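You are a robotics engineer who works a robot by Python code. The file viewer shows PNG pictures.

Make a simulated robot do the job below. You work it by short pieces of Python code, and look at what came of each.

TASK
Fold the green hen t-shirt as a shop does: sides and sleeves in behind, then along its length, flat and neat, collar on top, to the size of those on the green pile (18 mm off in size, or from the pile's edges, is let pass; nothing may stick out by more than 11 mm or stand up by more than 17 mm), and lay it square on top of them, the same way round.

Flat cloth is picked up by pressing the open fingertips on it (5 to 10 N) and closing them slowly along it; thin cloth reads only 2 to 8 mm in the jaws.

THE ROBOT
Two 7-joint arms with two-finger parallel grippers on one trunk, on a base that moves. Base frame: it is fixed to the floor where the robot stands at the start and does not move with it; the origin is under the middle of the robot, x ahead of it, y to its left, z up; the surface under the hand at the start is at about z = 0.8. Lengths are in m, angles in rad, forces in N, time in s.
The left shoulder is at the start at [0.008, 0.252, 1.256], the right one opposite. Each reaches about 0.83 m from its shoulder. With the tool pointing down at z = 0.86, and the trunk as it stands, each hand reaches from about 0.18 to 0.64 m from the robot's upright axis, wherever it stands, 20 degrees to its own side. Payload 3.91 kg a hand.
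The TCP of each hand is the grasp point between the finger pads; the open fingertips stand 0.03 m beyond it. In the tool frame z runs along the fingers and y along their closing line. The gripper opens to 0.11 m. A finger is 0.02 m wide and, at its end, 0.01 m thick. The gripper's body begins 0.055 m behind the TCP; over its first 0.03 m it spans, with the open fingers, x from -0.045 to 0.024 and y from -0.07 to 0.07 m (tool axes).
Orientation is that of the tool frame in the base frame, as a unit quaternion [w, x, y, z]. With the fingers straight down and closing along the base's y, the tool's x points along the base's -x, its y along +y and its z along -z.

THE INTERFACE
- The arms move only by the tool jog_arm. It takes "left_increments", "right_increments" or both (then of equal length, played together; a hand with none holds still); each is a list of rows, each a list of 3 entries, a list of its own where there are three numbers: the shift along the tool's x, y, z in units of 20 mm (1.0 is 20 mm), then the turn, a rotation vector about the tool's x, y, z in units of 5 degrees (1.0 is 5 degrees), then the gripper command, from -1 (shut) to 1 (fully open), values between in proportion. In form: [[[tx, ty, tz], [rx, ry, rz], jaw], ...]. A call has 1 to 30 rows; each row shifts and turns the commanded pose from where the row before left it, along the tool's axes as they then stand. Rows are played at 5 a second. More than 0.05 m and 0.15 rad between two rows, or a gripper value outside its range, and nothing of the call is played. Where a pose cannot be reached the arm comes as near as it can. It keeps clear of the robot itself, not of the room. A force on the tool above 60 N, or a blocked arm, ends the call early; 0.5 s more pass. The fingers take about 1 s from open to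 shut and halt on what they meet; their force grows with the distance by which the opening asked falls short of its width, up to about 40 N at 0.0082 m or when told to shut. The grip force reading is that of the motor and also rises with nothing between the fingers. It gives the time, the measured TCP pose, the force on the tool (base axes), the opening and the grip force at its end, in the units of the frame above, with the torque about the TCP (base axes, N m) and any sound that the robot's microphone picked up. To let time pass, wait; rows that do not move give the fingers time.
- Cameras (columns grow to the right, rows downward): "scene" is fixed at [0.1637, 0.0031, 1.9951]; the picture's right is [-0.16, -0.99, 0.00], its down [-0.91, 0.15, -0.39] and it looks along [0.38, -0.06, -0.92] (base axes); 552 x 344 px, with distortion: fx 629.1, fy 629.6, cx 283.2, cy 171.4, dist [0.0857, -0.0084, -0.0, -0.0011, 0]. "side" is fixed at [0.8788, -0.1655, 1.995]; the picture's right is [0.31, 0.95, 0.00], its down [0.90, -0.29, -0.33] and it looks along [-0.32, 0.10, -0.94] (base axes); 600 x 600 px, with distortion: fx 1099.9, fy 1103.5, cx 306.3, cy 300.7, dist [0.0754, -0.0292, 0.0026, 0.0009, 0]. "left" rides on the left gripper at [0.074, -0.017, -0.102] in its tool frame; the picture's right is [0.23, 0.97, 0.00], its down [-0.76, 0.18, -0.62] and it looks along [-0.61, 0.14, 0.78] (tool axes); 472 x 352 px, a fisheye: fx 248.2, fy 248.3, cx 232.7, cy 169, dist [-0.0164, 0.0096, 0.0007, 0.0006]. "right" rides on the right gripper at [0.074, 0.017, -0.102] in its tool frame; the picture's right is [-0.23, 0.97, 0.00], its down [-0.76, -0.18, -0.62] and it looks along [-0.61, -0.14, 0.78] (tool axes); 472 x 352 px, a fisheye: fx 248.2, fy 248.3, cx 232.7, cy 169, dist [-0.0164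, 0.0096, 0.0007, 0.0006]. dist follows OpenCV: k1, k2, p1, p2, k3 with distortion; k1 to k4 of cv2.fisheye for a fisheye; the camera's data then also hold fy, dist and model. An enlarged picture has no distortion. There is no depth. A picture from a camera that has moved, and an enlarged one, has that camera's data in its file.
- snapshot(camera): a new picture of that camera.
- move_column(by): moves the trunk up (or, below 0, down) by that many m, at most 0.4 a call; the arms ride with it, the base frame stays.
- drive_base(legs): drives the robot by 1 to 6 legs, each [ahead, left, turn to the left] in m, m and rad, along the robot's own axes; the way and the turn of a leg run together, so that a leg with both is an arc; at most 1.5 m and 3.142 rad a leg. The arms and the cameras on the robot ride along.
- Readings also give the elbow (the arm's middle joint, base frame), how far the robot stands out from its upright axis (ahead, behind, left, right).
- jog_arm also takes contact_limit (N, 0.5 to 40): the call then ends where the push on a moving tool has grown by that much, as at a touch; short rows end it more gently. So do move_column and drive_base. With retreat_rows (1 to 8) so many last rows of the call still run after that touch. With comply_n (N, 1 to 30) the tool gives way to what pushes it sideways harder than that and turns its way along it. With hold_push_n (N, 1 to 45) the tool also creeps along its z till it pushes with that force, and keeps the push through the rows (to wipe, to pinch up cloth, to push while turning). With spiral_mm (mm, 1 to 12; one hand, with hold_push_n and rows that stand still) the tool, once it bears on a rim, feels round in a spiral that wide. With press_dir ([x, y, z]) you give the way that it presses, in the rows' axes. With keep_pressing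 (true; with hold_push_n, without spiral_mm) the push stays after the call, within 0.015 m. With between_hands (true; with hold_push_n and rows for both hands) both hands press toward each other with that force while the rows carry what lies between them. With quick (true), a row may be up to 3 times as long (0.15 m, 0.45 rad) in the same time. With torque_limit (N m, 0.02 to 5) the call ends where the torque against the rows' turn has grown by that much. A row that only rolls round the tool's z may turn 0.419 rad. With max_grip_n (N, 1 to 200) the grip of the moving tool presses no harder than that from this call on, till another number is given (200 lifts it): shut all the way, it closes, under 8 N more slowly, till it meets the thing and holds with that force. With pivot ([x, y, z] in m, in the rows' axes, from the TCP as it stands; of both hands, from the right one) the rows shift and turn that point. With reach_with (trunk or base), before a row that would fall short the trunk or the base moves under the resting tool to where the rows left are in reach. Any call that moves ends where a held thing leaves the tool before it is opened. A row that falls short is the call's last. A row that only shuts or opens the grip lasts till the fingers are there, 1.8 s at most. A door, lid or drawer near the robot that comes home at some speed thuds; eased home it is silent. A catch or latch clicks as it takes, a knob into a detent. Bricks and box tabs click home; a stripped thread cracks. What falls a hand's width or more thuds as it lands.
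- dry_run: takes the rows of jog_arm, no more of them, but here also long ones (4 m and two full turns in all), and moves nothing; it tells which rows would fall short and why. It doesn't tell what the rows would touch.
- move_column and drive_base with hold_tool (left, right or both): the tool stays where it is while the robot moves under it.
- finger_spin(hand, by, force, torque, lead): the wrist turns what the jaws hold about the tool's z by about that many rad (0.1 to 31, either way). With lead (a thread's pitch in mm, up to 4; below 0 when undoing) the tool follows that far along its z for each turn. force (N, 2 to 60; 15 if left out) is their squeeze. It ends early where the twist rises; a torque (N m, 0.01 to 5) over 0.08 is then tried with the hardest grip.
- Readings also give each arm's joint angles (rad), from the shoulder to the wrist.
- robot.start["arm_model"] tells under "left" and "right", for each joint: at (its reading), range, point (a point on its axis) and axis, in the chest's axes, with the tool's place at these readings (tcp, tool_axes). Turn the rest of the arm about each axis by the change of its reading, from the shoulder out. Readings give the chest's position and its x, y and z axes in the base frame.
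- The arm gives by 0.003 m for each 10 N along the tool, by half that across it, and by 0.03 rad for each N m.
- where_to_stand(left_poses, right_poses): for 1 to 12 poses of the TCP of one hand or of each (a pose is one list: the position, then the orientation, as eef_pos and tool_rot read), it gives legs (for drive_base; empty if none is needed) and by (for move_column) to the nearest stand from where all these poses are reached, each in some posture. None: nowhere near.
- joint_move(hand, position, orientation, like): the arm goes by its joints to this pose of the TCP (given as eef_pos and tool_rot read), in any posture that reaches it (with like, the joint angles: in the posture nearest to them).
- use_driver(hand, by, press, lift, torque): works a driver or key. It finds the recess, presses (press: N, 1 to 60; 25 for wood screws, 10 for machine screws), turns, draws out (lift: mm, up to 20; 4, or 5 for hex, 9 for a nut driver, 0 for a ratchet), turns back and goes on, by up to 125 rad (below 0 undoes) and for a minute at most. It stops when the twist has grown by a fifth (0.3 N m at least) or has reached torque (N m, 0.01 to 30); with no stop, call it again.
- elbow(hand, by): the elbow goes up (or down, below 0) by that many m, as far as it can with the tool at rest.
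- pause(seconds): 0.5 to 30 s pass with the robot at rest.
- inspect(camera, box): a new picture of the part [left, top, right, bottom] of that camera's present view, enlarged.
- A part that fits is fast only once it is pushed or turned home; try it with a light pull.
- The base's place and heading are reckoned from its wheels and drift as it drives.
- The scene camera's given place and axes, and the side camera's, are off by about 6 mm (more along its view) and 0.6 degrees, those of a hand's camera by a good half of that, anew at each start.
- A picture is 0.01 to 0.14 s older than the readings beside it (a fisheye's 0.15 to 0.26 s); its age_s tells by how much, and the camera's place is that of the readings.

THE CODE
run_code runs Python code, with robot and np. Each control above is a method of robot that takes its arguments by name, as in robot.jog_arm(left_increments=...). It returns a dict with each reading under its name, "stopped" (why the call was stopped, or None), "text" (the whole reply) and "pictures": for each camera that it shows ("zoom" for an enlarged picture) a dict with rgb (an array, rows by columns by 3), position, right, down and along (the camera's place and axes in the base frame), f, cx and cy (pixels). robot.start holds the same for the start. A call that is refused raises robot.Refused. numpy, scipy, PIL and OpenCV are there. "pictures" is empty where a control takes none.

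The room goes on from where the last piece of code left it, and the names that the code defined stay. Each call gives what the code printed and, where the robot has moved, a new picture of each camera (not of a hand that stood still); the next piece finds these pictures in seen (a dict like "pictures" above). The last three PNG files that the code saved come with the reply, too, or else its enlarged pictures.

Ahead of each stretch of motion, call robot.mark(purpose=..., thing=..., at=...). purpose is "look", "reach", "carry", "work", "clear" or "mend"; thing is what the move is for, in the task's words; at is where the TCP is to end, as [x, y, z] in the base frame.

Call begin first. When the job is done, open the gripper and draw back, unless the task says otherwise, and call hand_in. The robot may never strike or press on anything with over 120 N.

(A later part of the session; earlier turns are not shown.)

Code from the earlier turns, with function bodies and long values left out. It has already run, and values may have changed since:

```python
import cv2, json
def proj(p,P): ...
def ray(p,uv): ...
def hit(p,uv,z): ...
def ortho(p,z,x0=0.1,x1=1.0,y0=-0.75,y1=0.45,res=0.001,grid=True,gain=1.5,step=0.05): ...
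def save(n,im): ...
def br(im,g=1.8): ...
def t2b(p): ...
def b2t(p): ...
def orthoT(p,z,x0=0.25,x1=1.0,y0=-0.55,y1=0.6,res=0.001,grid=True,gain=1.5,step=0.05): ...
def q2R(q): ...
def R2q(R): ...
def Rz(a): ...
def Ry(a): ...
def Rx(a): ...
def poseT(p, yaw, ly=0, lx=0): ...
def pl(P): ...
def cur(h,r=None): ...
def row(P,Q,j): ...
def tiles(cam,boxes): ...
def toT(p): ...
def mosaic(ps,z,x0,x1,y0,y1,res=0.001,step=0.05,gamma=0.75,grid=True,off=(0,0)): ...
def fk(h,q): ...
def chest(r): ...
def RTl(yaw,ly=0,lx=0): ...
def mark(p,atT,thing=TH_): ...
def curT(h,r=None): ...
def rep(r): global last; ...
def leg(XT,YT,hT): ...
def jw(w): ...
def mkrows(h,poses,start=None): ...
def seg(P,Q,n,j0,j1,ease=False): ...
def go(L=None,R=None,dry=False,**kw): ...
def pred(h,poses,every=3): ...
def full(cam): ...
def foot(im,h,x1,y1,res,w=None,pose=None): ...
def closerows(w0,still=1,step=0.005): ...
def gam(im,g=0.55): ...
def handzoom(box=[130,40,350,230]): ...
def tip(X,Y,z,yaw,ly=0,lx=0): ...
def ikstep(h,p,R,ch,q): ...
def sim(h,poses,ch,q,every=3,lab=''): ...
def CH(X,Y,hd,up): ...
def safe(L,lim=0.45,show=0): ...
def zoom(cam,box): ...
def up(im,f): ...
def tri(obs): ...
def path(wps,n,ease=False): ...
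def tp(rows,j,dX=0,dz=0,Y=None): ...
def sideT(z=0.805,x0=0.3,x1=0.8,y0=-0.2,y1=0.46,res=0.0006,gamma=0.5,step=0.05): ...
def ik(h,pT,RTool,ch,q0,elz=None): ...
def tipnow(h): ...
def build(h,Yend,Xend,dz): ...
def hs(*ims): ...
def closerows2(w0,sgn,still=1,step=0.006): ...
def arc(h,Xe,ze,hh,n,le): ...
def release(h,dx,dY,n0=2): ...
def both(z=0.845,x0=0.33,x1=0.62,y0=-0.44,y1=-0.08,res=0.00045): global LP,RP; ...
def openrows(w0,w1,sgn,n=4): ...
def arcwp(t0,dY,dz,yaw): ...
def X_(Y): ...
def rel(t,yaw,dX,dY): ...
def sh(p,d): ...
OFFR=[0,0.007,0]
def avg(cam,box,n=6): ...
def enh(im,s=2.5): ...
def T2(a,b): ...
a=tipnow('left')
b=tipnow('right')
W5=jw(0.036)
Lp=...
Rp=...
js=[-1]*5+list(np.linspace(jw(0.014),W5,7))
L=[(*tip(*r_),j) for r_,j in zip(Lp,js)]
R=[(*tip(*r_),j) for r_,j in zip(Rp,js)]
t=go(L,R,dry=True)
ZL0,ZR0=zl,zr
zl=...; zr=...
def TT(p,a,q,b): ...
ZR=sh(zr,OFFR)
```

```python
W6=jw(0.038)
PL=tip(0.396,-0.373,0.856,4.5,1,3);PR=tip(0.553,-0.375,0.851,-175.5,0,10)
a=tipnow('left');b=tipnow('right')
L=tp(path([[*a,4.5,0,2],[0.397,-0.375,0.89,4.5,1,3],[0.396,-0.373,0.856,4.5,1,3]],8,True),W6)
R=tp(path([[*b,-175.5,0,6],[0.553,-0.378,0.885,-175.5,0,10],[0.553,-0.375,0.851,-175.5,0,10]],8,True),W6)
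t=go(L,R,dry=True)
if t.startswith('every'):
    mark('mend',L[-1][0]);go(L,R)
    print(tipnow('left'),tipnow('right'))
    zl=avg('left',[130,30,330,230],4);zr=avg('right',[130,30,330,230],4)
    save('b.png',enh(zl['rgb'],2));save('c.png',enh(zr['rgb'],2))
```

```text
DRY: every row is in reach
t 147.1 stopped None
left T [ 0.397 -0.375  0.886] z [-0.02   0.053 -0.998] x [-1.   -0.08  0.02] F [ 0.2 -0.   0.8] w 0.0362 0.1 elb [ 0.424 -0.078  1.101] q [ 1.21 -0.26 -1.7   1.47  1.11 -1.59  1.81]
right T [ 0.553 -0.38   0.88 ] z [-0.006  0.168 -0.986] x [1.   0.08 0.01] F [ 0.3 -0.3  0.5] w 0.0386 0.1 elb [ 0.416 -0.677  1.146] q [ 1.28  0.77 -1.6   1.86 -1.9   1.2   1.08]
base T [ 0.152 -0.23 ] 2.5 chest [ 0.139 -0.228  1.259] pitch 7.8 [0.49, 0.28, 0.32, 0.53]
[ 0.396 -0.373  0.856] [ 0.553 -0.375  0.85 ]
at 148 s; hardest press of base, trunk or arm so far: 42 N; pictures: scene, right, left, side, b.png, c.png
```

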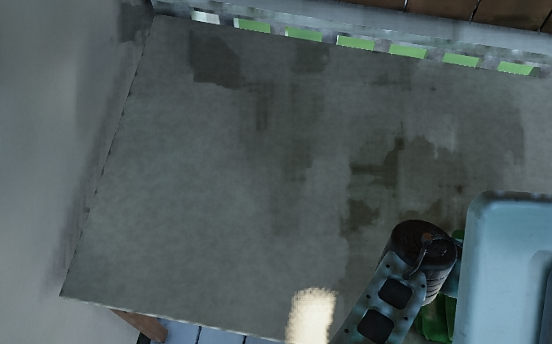

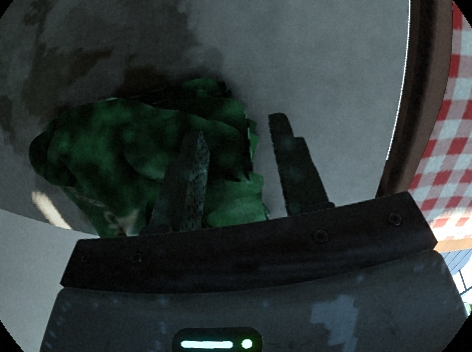

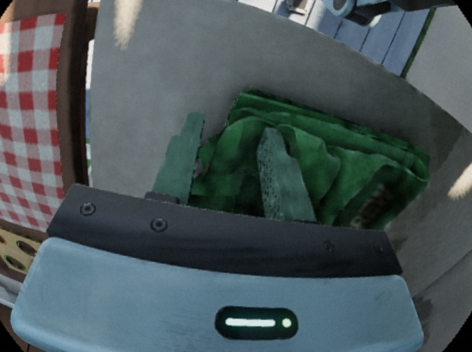

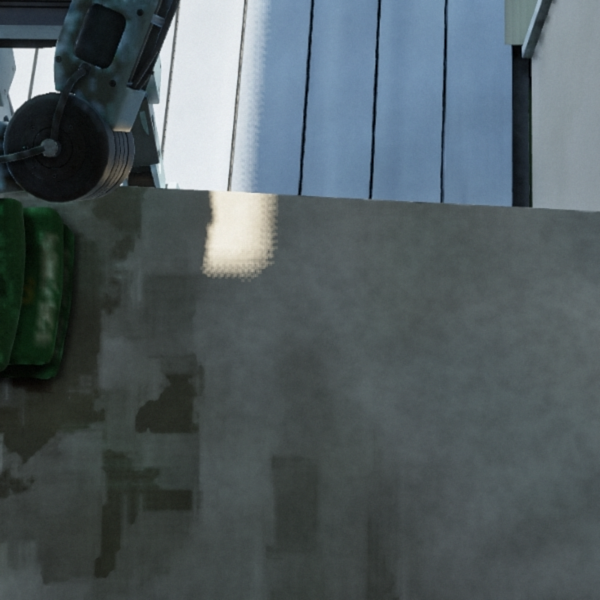

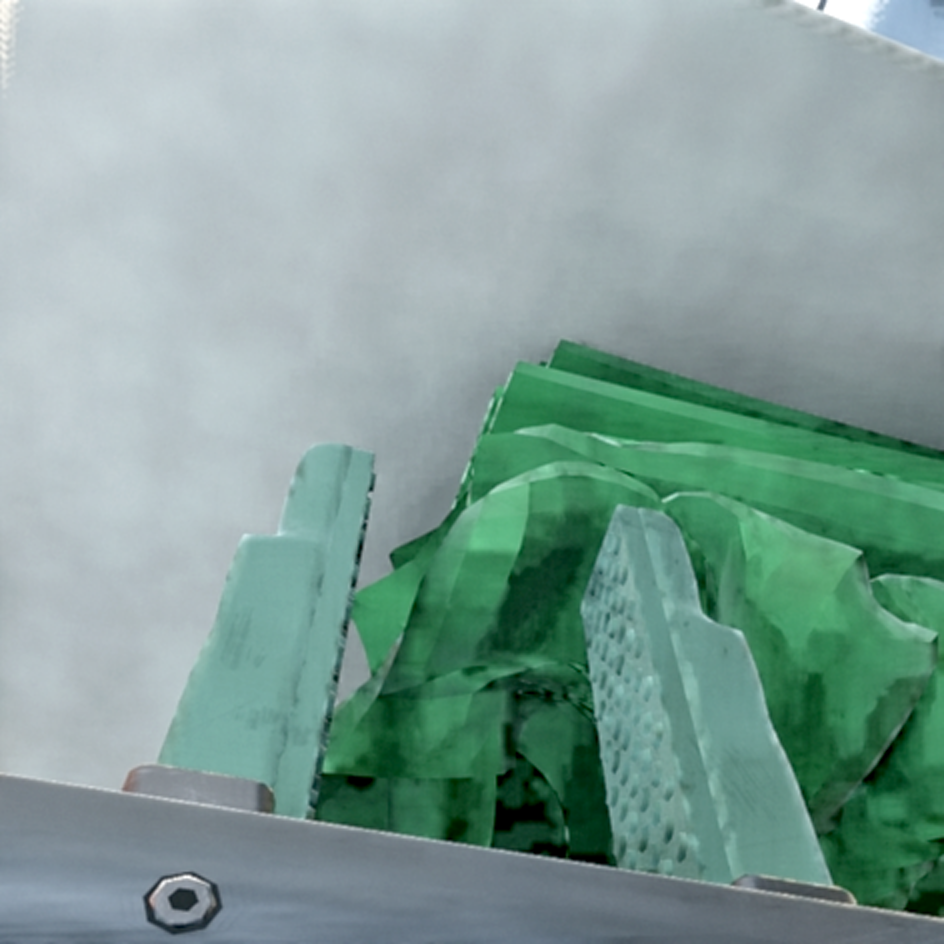

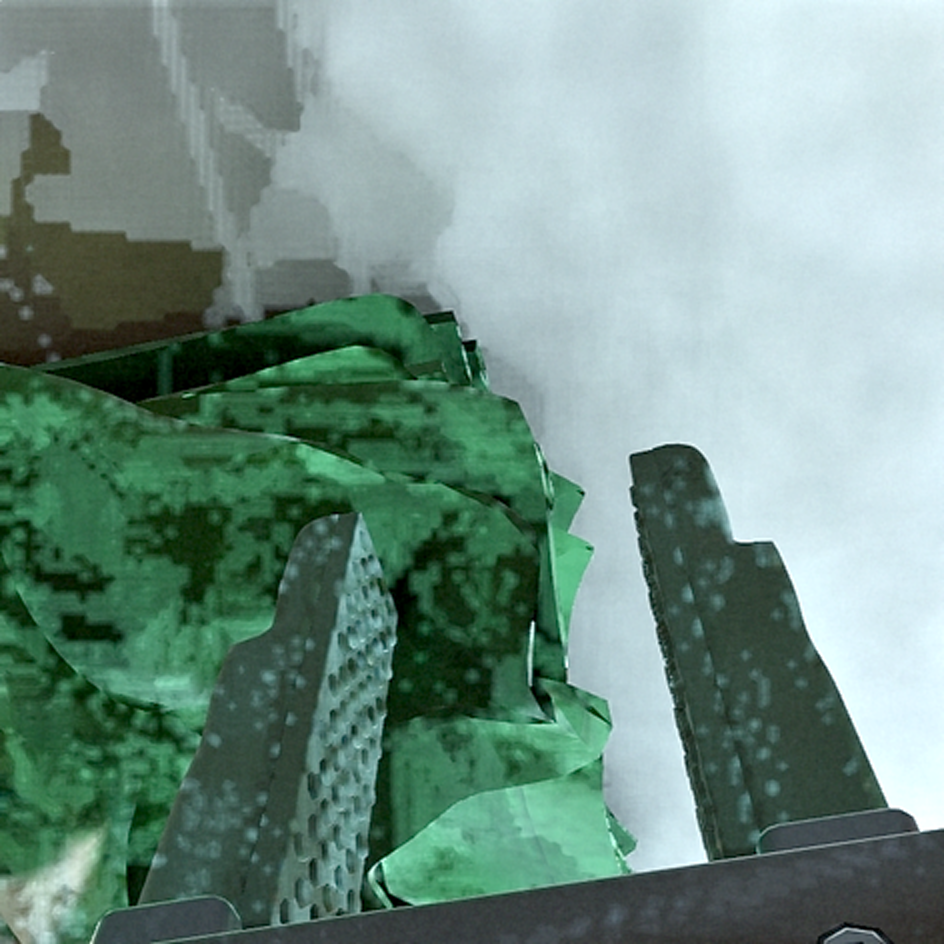

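```python
a=tipnow('left');b=tipnow('right')
ws=[0.032,0.027,0.022,0.017]
L=[(*tip(a[0],a[1]-0.004*(0.036-w)/0.032,a[2],4.5,1,3),jw(w)) for w in ws]
R=[(*tip(b[0],b[1]-0.015*(0.038-w)/0.034,b[2]+0.003*(0.038-w)/0.034,-175.5,0,10),jw(w)) for w in ws]
A0,B0=a,b
t=go(L,R,dry=True)
if t.startswith('every'):
    mark('mend',L[-1][0]);go(L,R)
    print(tipnow('left'),tipnow('right'))
    zl=avg('left',[160,60,310,210],4);zr=avg('right',[160,60,310,210],4)
    save('b.png',enh(zl['rgb'],2));save('c.png',enh(zr['rgb'],2))
```

```text
DRY: every row is in reach
t 149.4 stopped None
left T [ 0.397 -0.377  0.887] z [-0.021  0.055 -0.998] x [-1.   -0.08  0.02] F [0.5 0.4 1. ] w 0.0165 0.6 elb [ 0.423 -0.081  1.1  ] q [ 1.21 -0.27 -1.7   1.47  1.11 -1.59  1.81]
right T [ 0.554 -0.39   0.882] z [ 0.005  0.179 -0.984] x [1.   0.07 0.02] F [ 0.6 -0.1  0.2] w 0.0168 0.2 elb [ 0.411 -0.686  1.152] q [ 1.3   0.8  -1.61  1.87 -1.89  1.17  1.07]
base T [ 0.152 -0.23 ] 2.5 chest [ 0.139 -0.228  1.259] pitch 7.8 [0.49, 0.28, 0.32, 0.54]
[ 0.396 -0.375  0.857] [ 0.554 -0.385  0.853]
at 150 s; hardest press of base, trunk or arm so far: 42 N; pictures: scene, right, left, side, b.png, c.png
```

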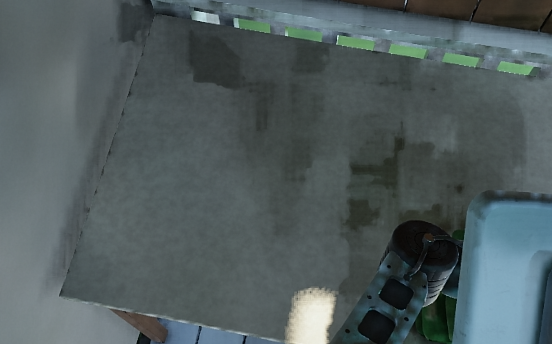

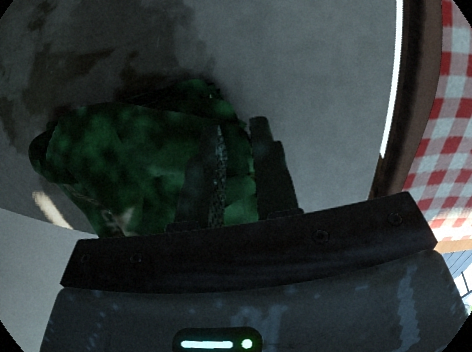

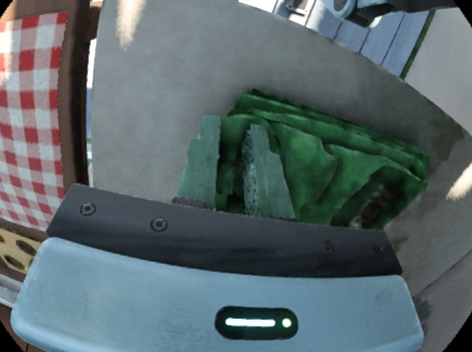

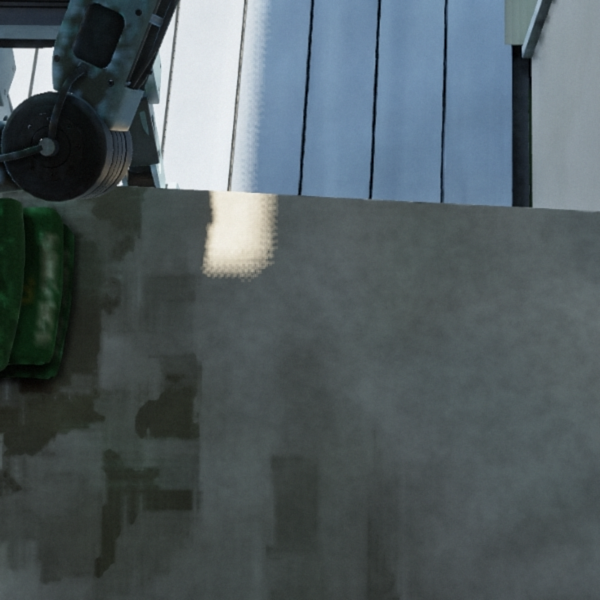

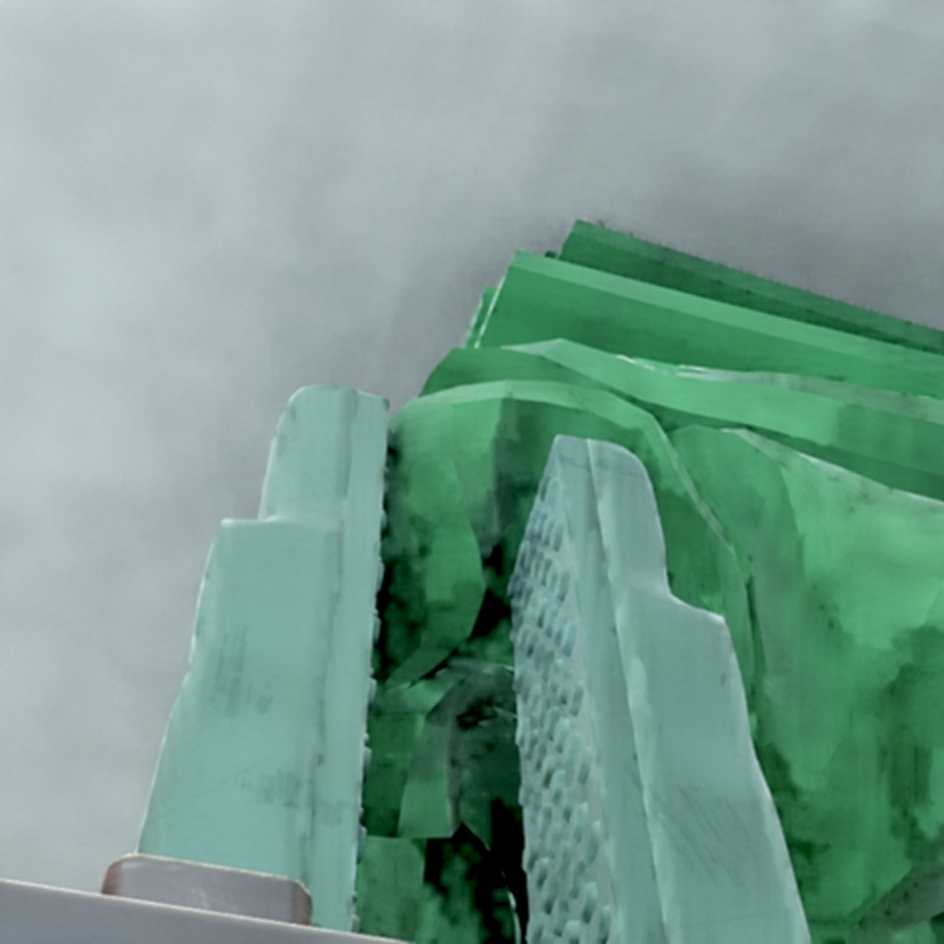

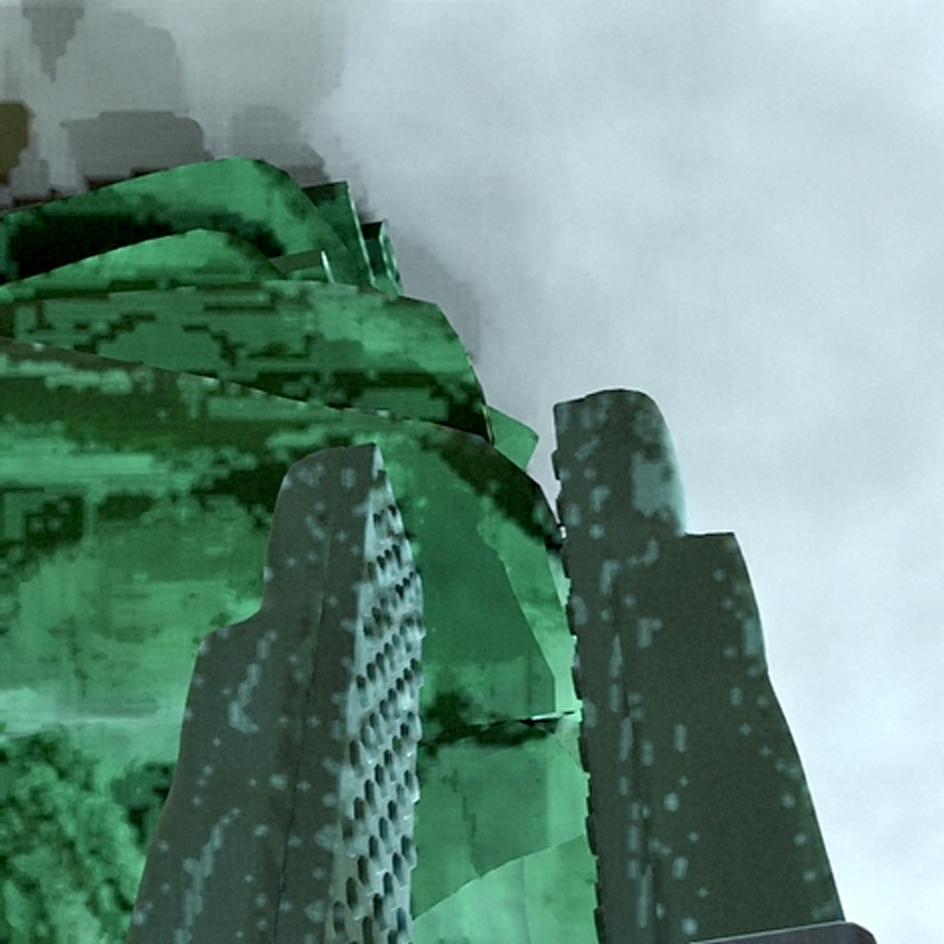

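```python
a=tipnow('left');b=tipnow('right')
L=[(*tip(a[0],a[1],0.8565,4.5,1,3),-1)]*3
R=[(*tip(b[0],b[1]+0.001,0.8525,-175.5,0,10),-1)]*3
mark('mend',L[-1][0]);go(L,R)
zl=avg('left',[160,60,310,210],4);zr=avg('right',[160,60,310,210],4)
save('b.png',enh(zl['rgb'],2));save('c.png',enh(zr['rgb'],2))
```

```text
t 150.4 stopped None
left T [ 0.396 -0.377  0.887] z [-0.009  0.059 -0.998] x [-1.   -0.08  0.  ] F [0.3 0.6 1. ] w 0.0065 5.0 elb [ 0.423 -0.081  1.101] q [ 1.21 -0.28 -1.7   1.47  1.1  -1.59  1.82]
right T [ 0.553 -0.389  0.882] z [ 0.     0.17  -0.985] x [1.   0.08 0.01] F [0.4 0.6 0.2] w 0.0025 11.1 elb [ 0.413 -0.683  1.152] q [ 1.3   0.79 -1.62  1.87 -1.89  1.18  1.07]
base T [ 0.152 -0.23 ] 2.5 chest [ 0.139 -0.228  1.259] pitch 7.8 [0.49, 0.28, 0.32, 0.53]
at 151 s; hardest press of base, trunk or arm so far: 42 N; pictures: scene, right, left, side, b.png, c.png
```

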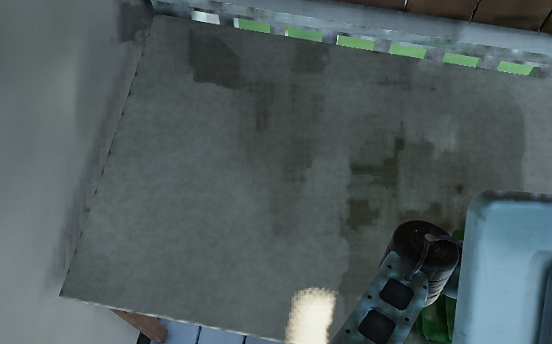

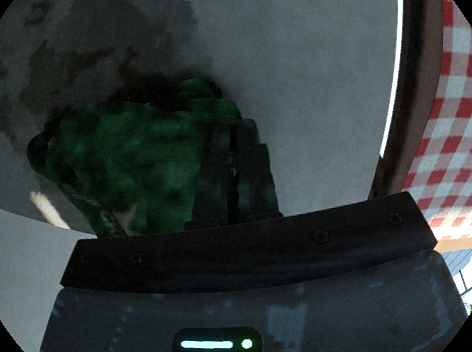

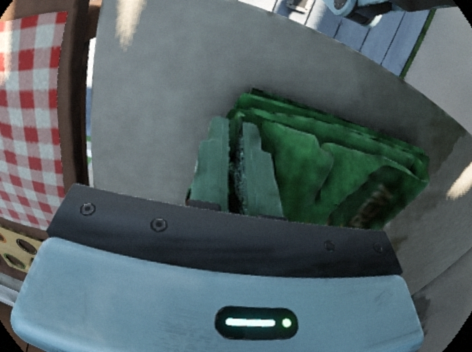

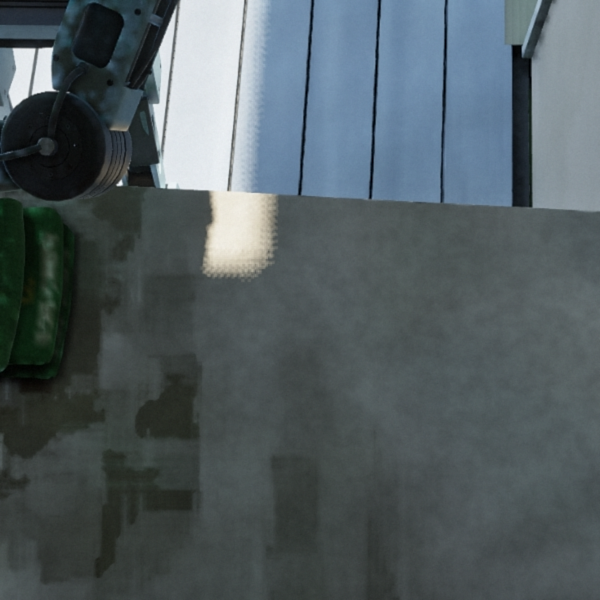

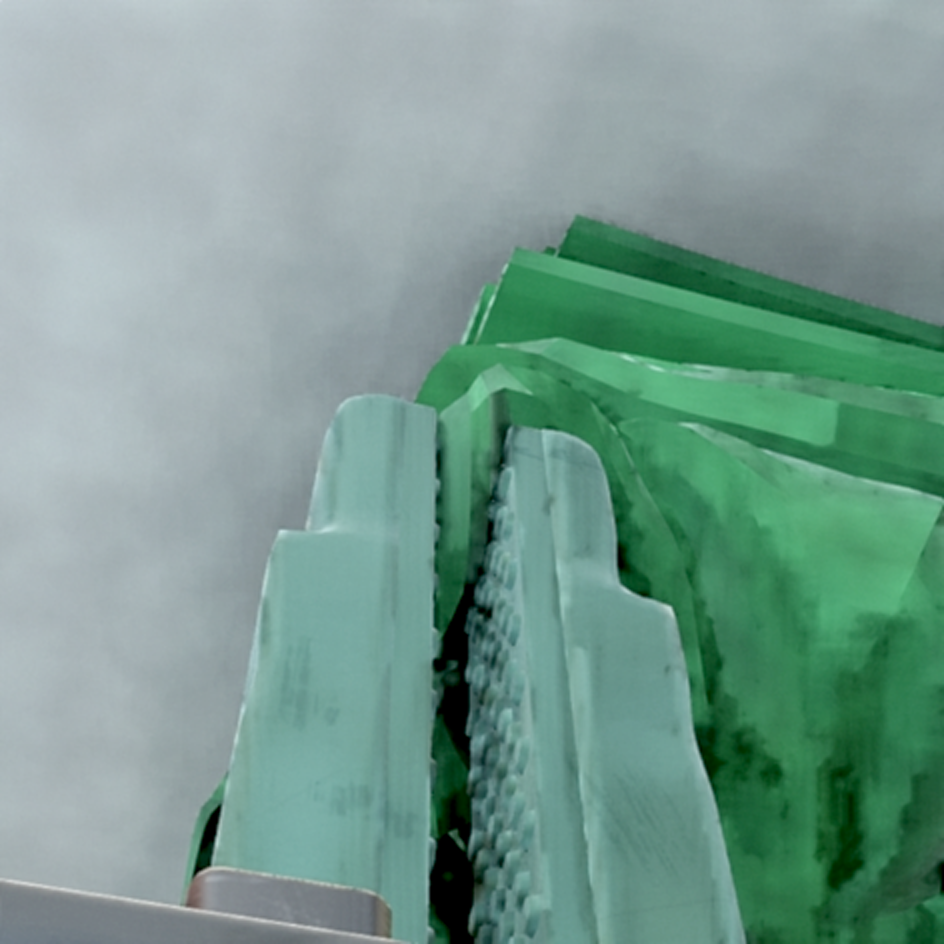

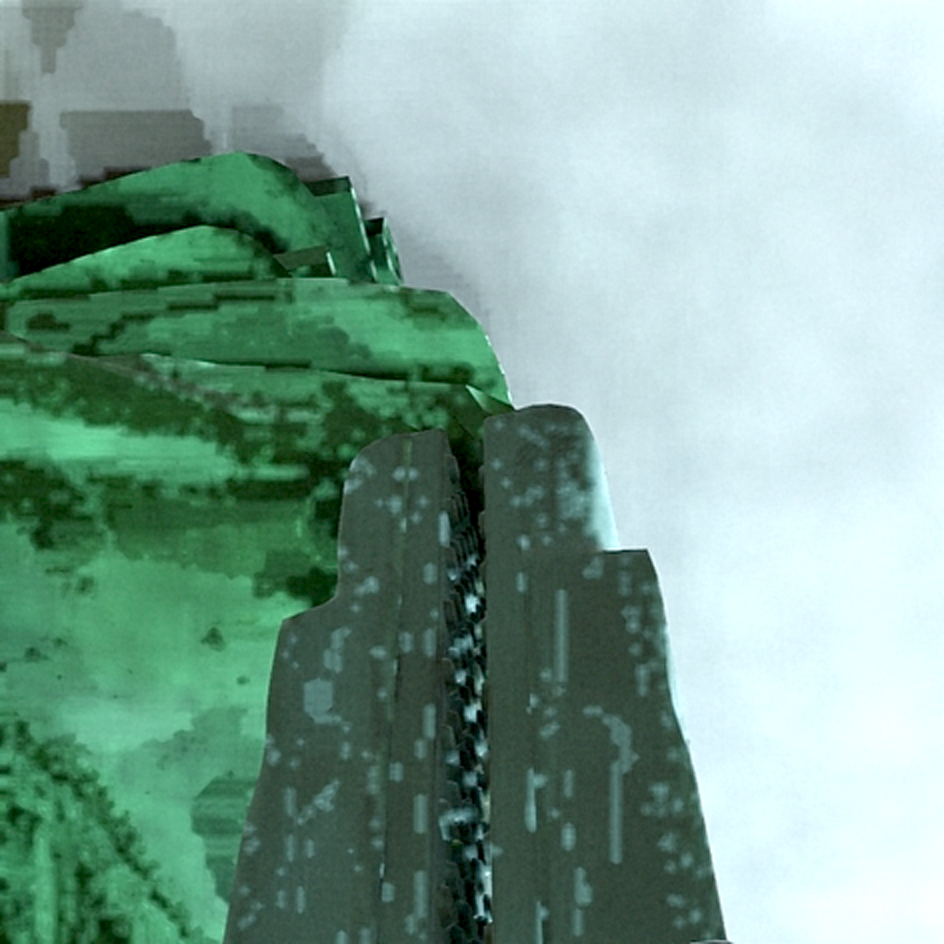

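```python
a=tipnow('left');b=tipnow('right')
L=[(*curT('left'),-1)]*3+tp(path([[*a,4.5,0.5,3],[a[0],a[1]+0.003,0.878,4.5,0.5,3],[a[0]-0.001,a[1]+0.012,0.90,4.5,0,3]],6,True),-1)
R=[(*curT('right'),-1)]*3+tp(path([[*b,-175.5,0,10],[b[0],b[1]+0.004,0.874,-175.5,0,9],[b[0]+0.001,b[1]+0.016,0.896,-175.5,0,7]],6,True),-1)
t=go(L,R,dry=True)
if t.startswith('every'):
    mark('mend',L[-1][0]);go(L,R)
    print(tipnow('left'),tipnow('right'))
    zl=avg('left',[130,30,350,250],4);zr=avg('right',[110,30,330,250],4)
    save('b.png',enh(zl['rgb'],2));save('c.png',enh(zr['rgb'],2))
```

```text
DRY: every row is in reach
t 153.1 stopped None
left T [ 0.395 -0.364  0.929] z [-0.006  0.044 -0.999] x [-1.   -0.08  0.  ] F [ 0.2 -0.  -0.2] w 0.0044 39.7 elb [ 0.437 -0.066  1.119] q [ 1.27 -0.23 -1.65  1.6   1.16 -1.65  1.87]
right T [ 0.554 -0.371  0.926] z [ 0.002  0.125 -0.992] x [1.   0.08 0.01] F [-0.   0.1 -0.3] w 0.0025 10.5 elb [ 0.428 -0.672  1.168] q [ 1.37  0.75 -1.59  1.92 -1.85  1.31  1.15]
base T [ 0.152 -0.23 ] 2.5 chest [ 0.139 -0.228  1.26 ] pitch 7.7 [0.49, 0.28, 0.32, 0.52]
[ 0.395 -0.363  0.9  ] [ 0.554 -0.367  0.896]
at 155 s; hardest press of base, trunk or arm so far: 42 N; pictures: scene, right, left, side, b.png, c.png
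```

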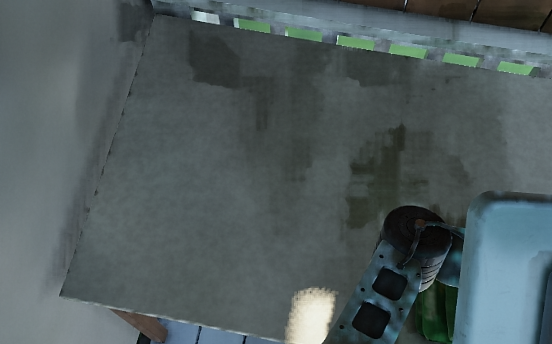

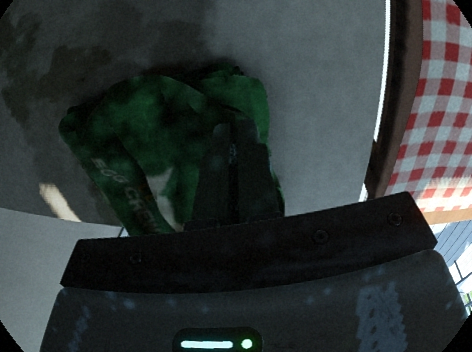

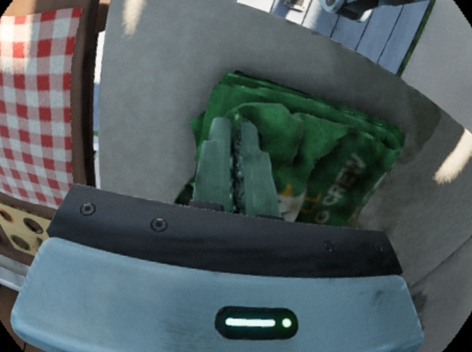

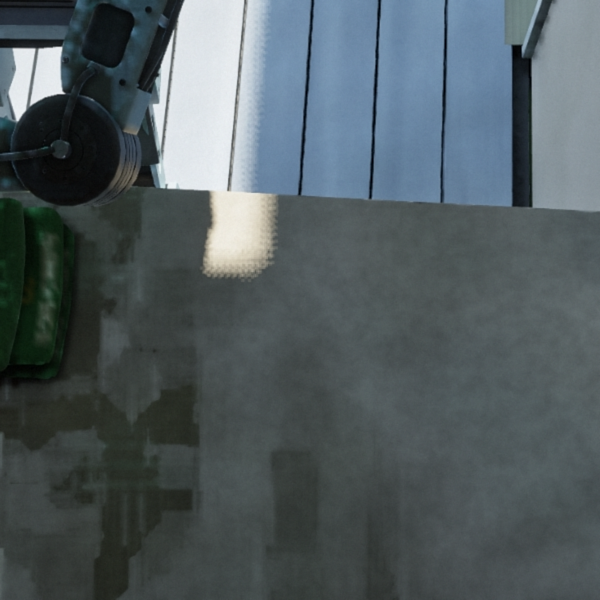

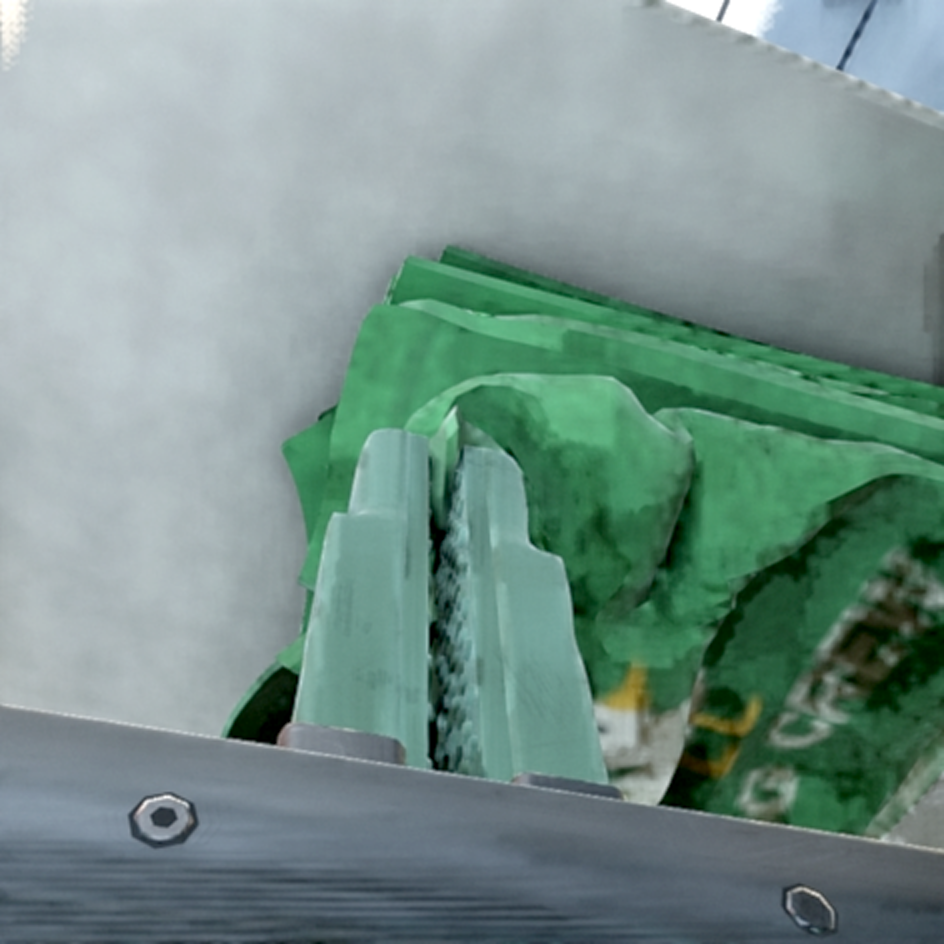

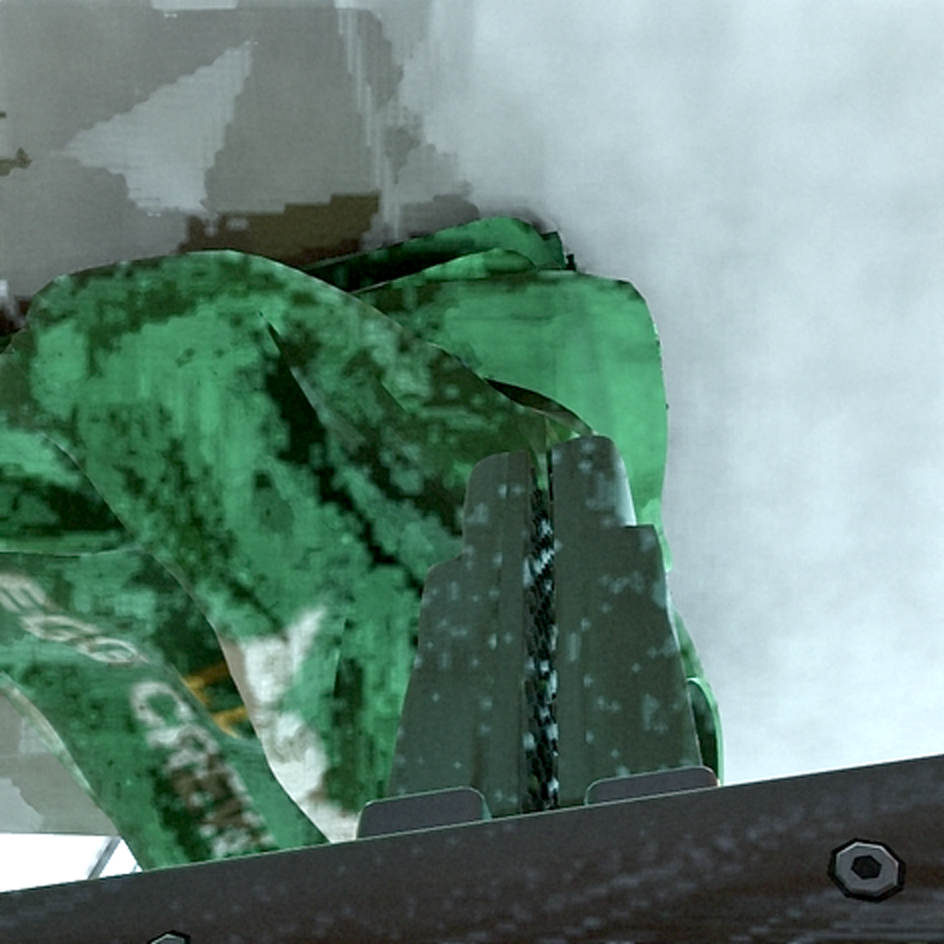

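```python
s=robot.snapshot(camera='side');print({k:v for k,v in s.items() if 'gripper' in k or 'time' in k})
a=tipnow('left');b=tipnow('right')
Lw=[[*a,4.5,0,3],[0.390,-0.31,0.975,4.5,0,0],[0.383,-0.235,1.045,4.5,0,0],[0.378,-0.185,1.09,4.5,0,0]]
Rw=[[*b,-175.5,0,7],[0.555,-0.309,0.972,-175.5,0,2],[0.551,-0.231,1.043,-175.5,0,0],[0.547,-0.180,1.089,-175.5,0,0]]
L=tp(path(Lw,22,True),-1);R=tp(path(Rw,22,True),-1)
t=go(L,R,dry=True);safe(L)
```

```text
{}
DRY: every row is in reach
left elbow max Y 0.105 min z 1.121 q end [ 1.71  0.28 -1.37  2.3   1.7  -1.72  2.06]
at 159 s; hardest press of base, trunk or arm so far: 42 N; pictures: scene, side
```

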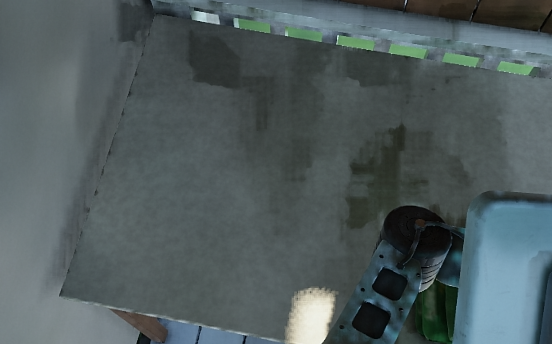

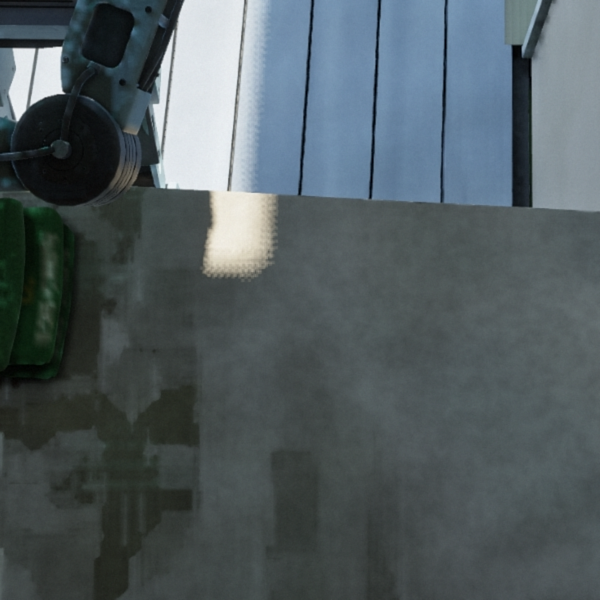

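```python
mark('mend',L[-1][0]);go(L[:10],R[:10])
Lrest,Rrest=L[10:],R[10:]
print(tipnow('left'),tipnow('right'))
zl=avg('left',[130,30,380,280],3);zr=avg('right',[80,30,330,280],3)
save('b.png',hs(enh(zl['rgb'],2),enh(zr['rgb'],2)))
```

```text
t 161.6 stopped None
left T [ 0.389 -0.294  1.022] z [-0.001  0.004 -1.   ] x [-1.   -0.08  0.  ] F [ 0.6 -0.1 -0.2] w 0.0044 40.2 elb [0.468 0.001 1.17 ] q [ 1.44 -0.03 -1.52  1.97  1.35 -1.73  2.  ]
right T [ 0.555 -0.294  1.018] z [-0.001  0.024 -1.   ] x [1.   0.08 0.  ] F [0.6 0.1 0. ] w 0.0025 10.7 elb [ 0.48  -0.597  1.207] q [ 1.55  0.5  -1.52  1.88 -1.71  1.57  1.34]
base T [ 0.152 -0.23 ] 2.5 chest [ 0.139 -0.228  1.259] pitch 7.7 [0.5, 0.28, 0.31, 0.44]
[ 0.389 -0.294  0.992] [ 0.555 -0.293  0.988]
at 162 s; hardest press of base, trunk or arm so far: 42 N; pictures: scene, right, left, side, b.png
```

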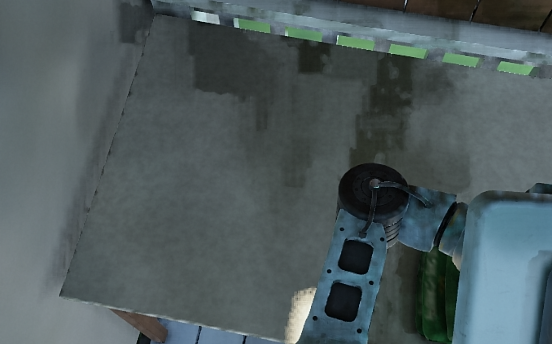

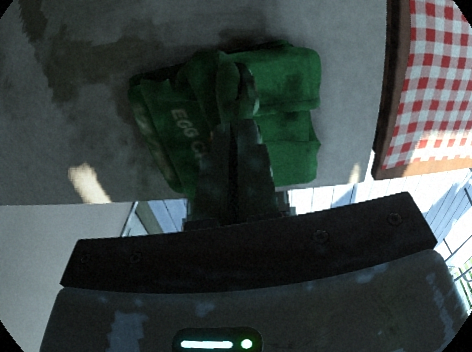

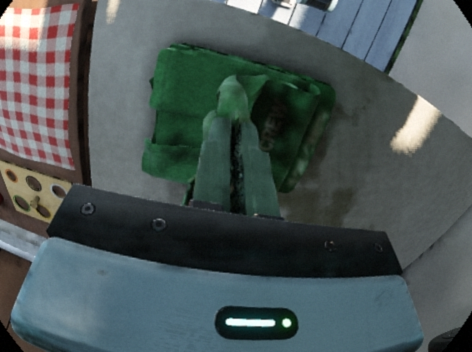

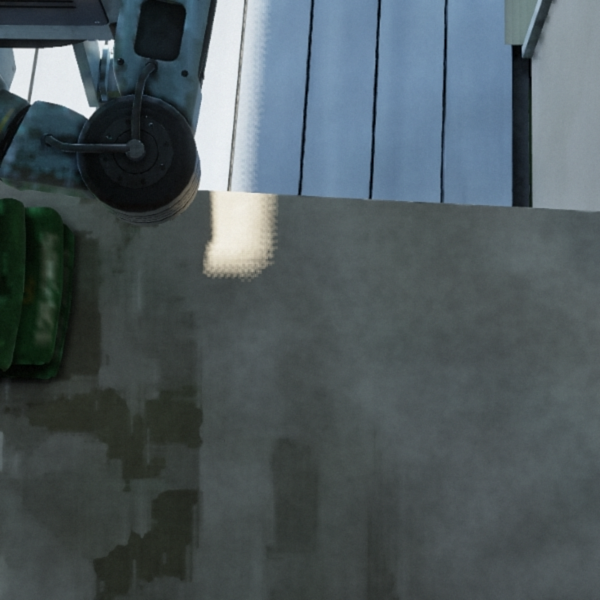

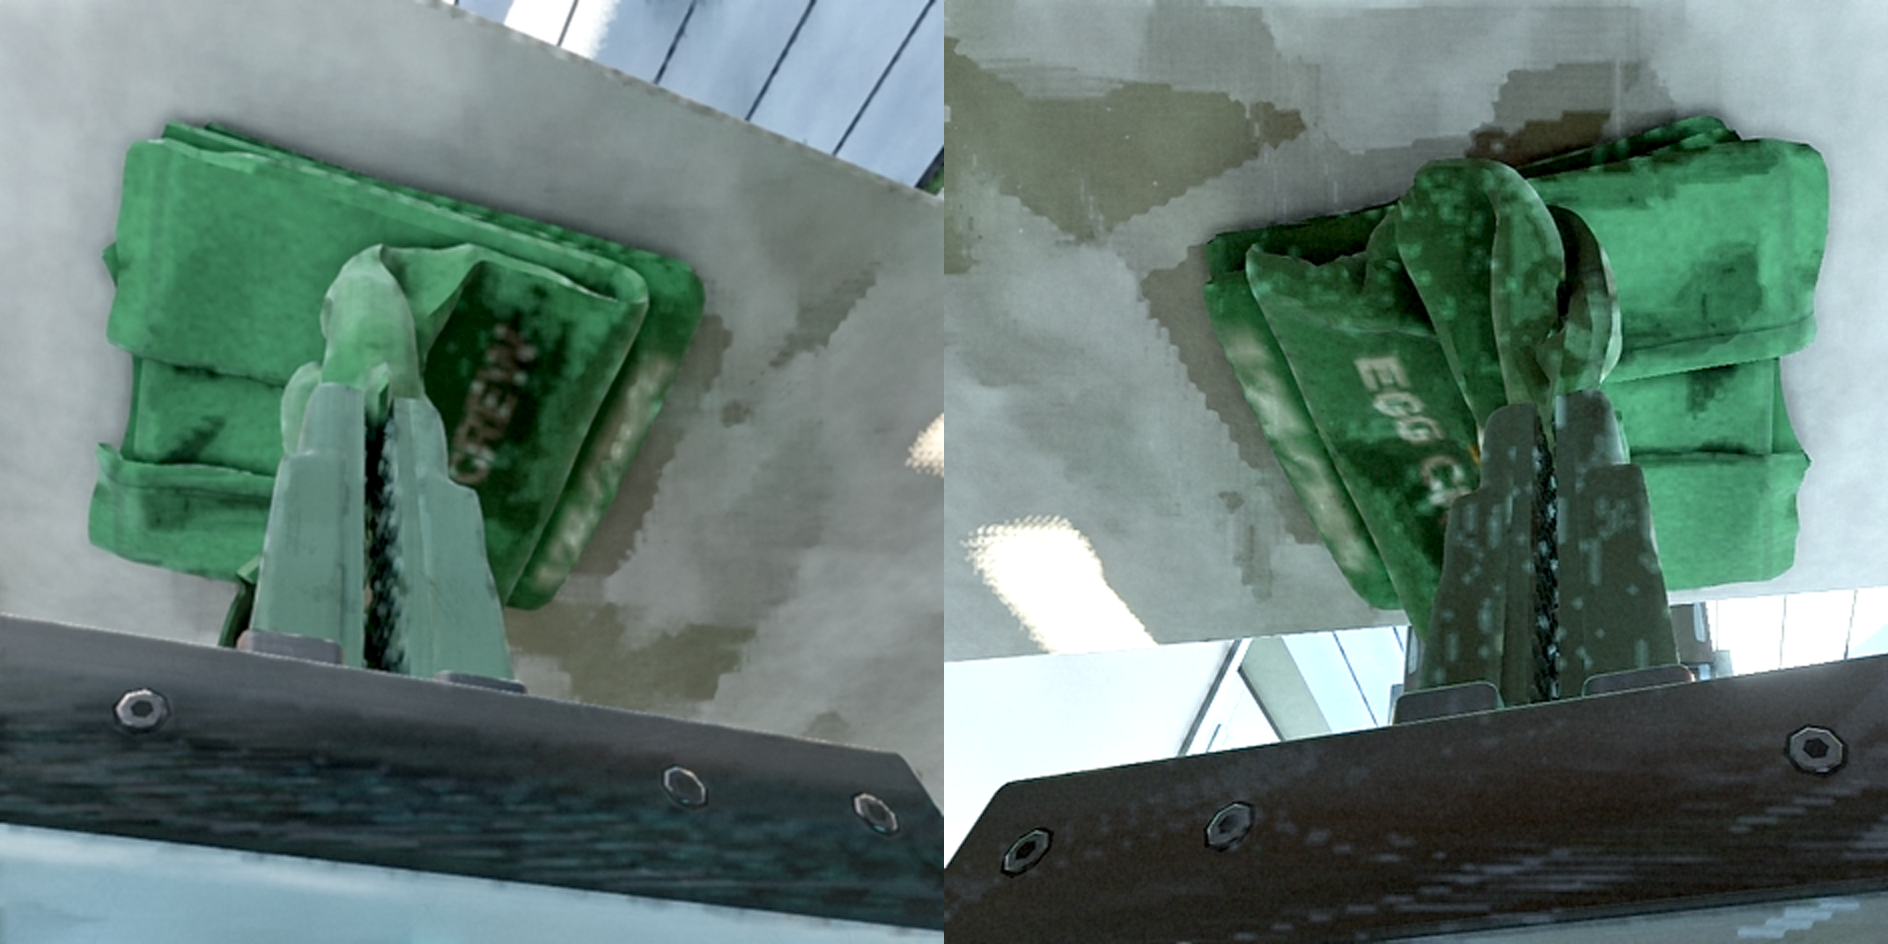

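```python
mark('mend',Lrest[-1][0]);go(Lrest,Rrest)
print(tipnow('left'),tipnow('right'))
zl=avg('left',[130,50,330,250],3);zr=avg('right',[140,50,340,250],3)
save('b.png',hs(enh(zl['rgb'],2),enh(zr['rgb'],2)))
zs=robot.inspect(camera='side',box=[0,170,230,400])['pictures']['zoom'];save('c.png',up(gam(zs['rgb'])) if False else cv2.resize(gam(zs['rgb']),None,fx=1.5,fy=1.5))
```

```text
t 164.8 stopped None
left T [ 0.377 -0.184  1.119] z [ 0.001 -0.006 -1.   ] x [-1.   -0.08 -0.  ] F [ 0.5  0.2 -0.5] w 0.0044 40.0 elb [0.47  0.106 1.255] q [ 1.69  0.28 -1.36  2.31  1.69 -1.73  2.06]
right T [ 0.547 -0.179  1.119] z [-0.003  0.003 -1.   ] x [ 1.    0.08 -0.  ] F [-0.1 -0.1 -0.3] w 0.0025 10.3 elb [ 0.505 -0.482  1.262] q [ 1.72  0.15 -1.42  1.63 -1.56  1.72  1.45]
base T [ 0.152 -0.23 ] 2.5 chest [ 0.139 -0.228  1.259] pitch 7.8 [0.5, 0.28, 0.39, 0.33]
[ 0.377 -0.185  1.089] [ 0.547 -0.179  1.089]
at 165 s; hardest press of base, trunk or arm so far: 42 N; pictures: scene, right, left, side, b.png, c.png
```

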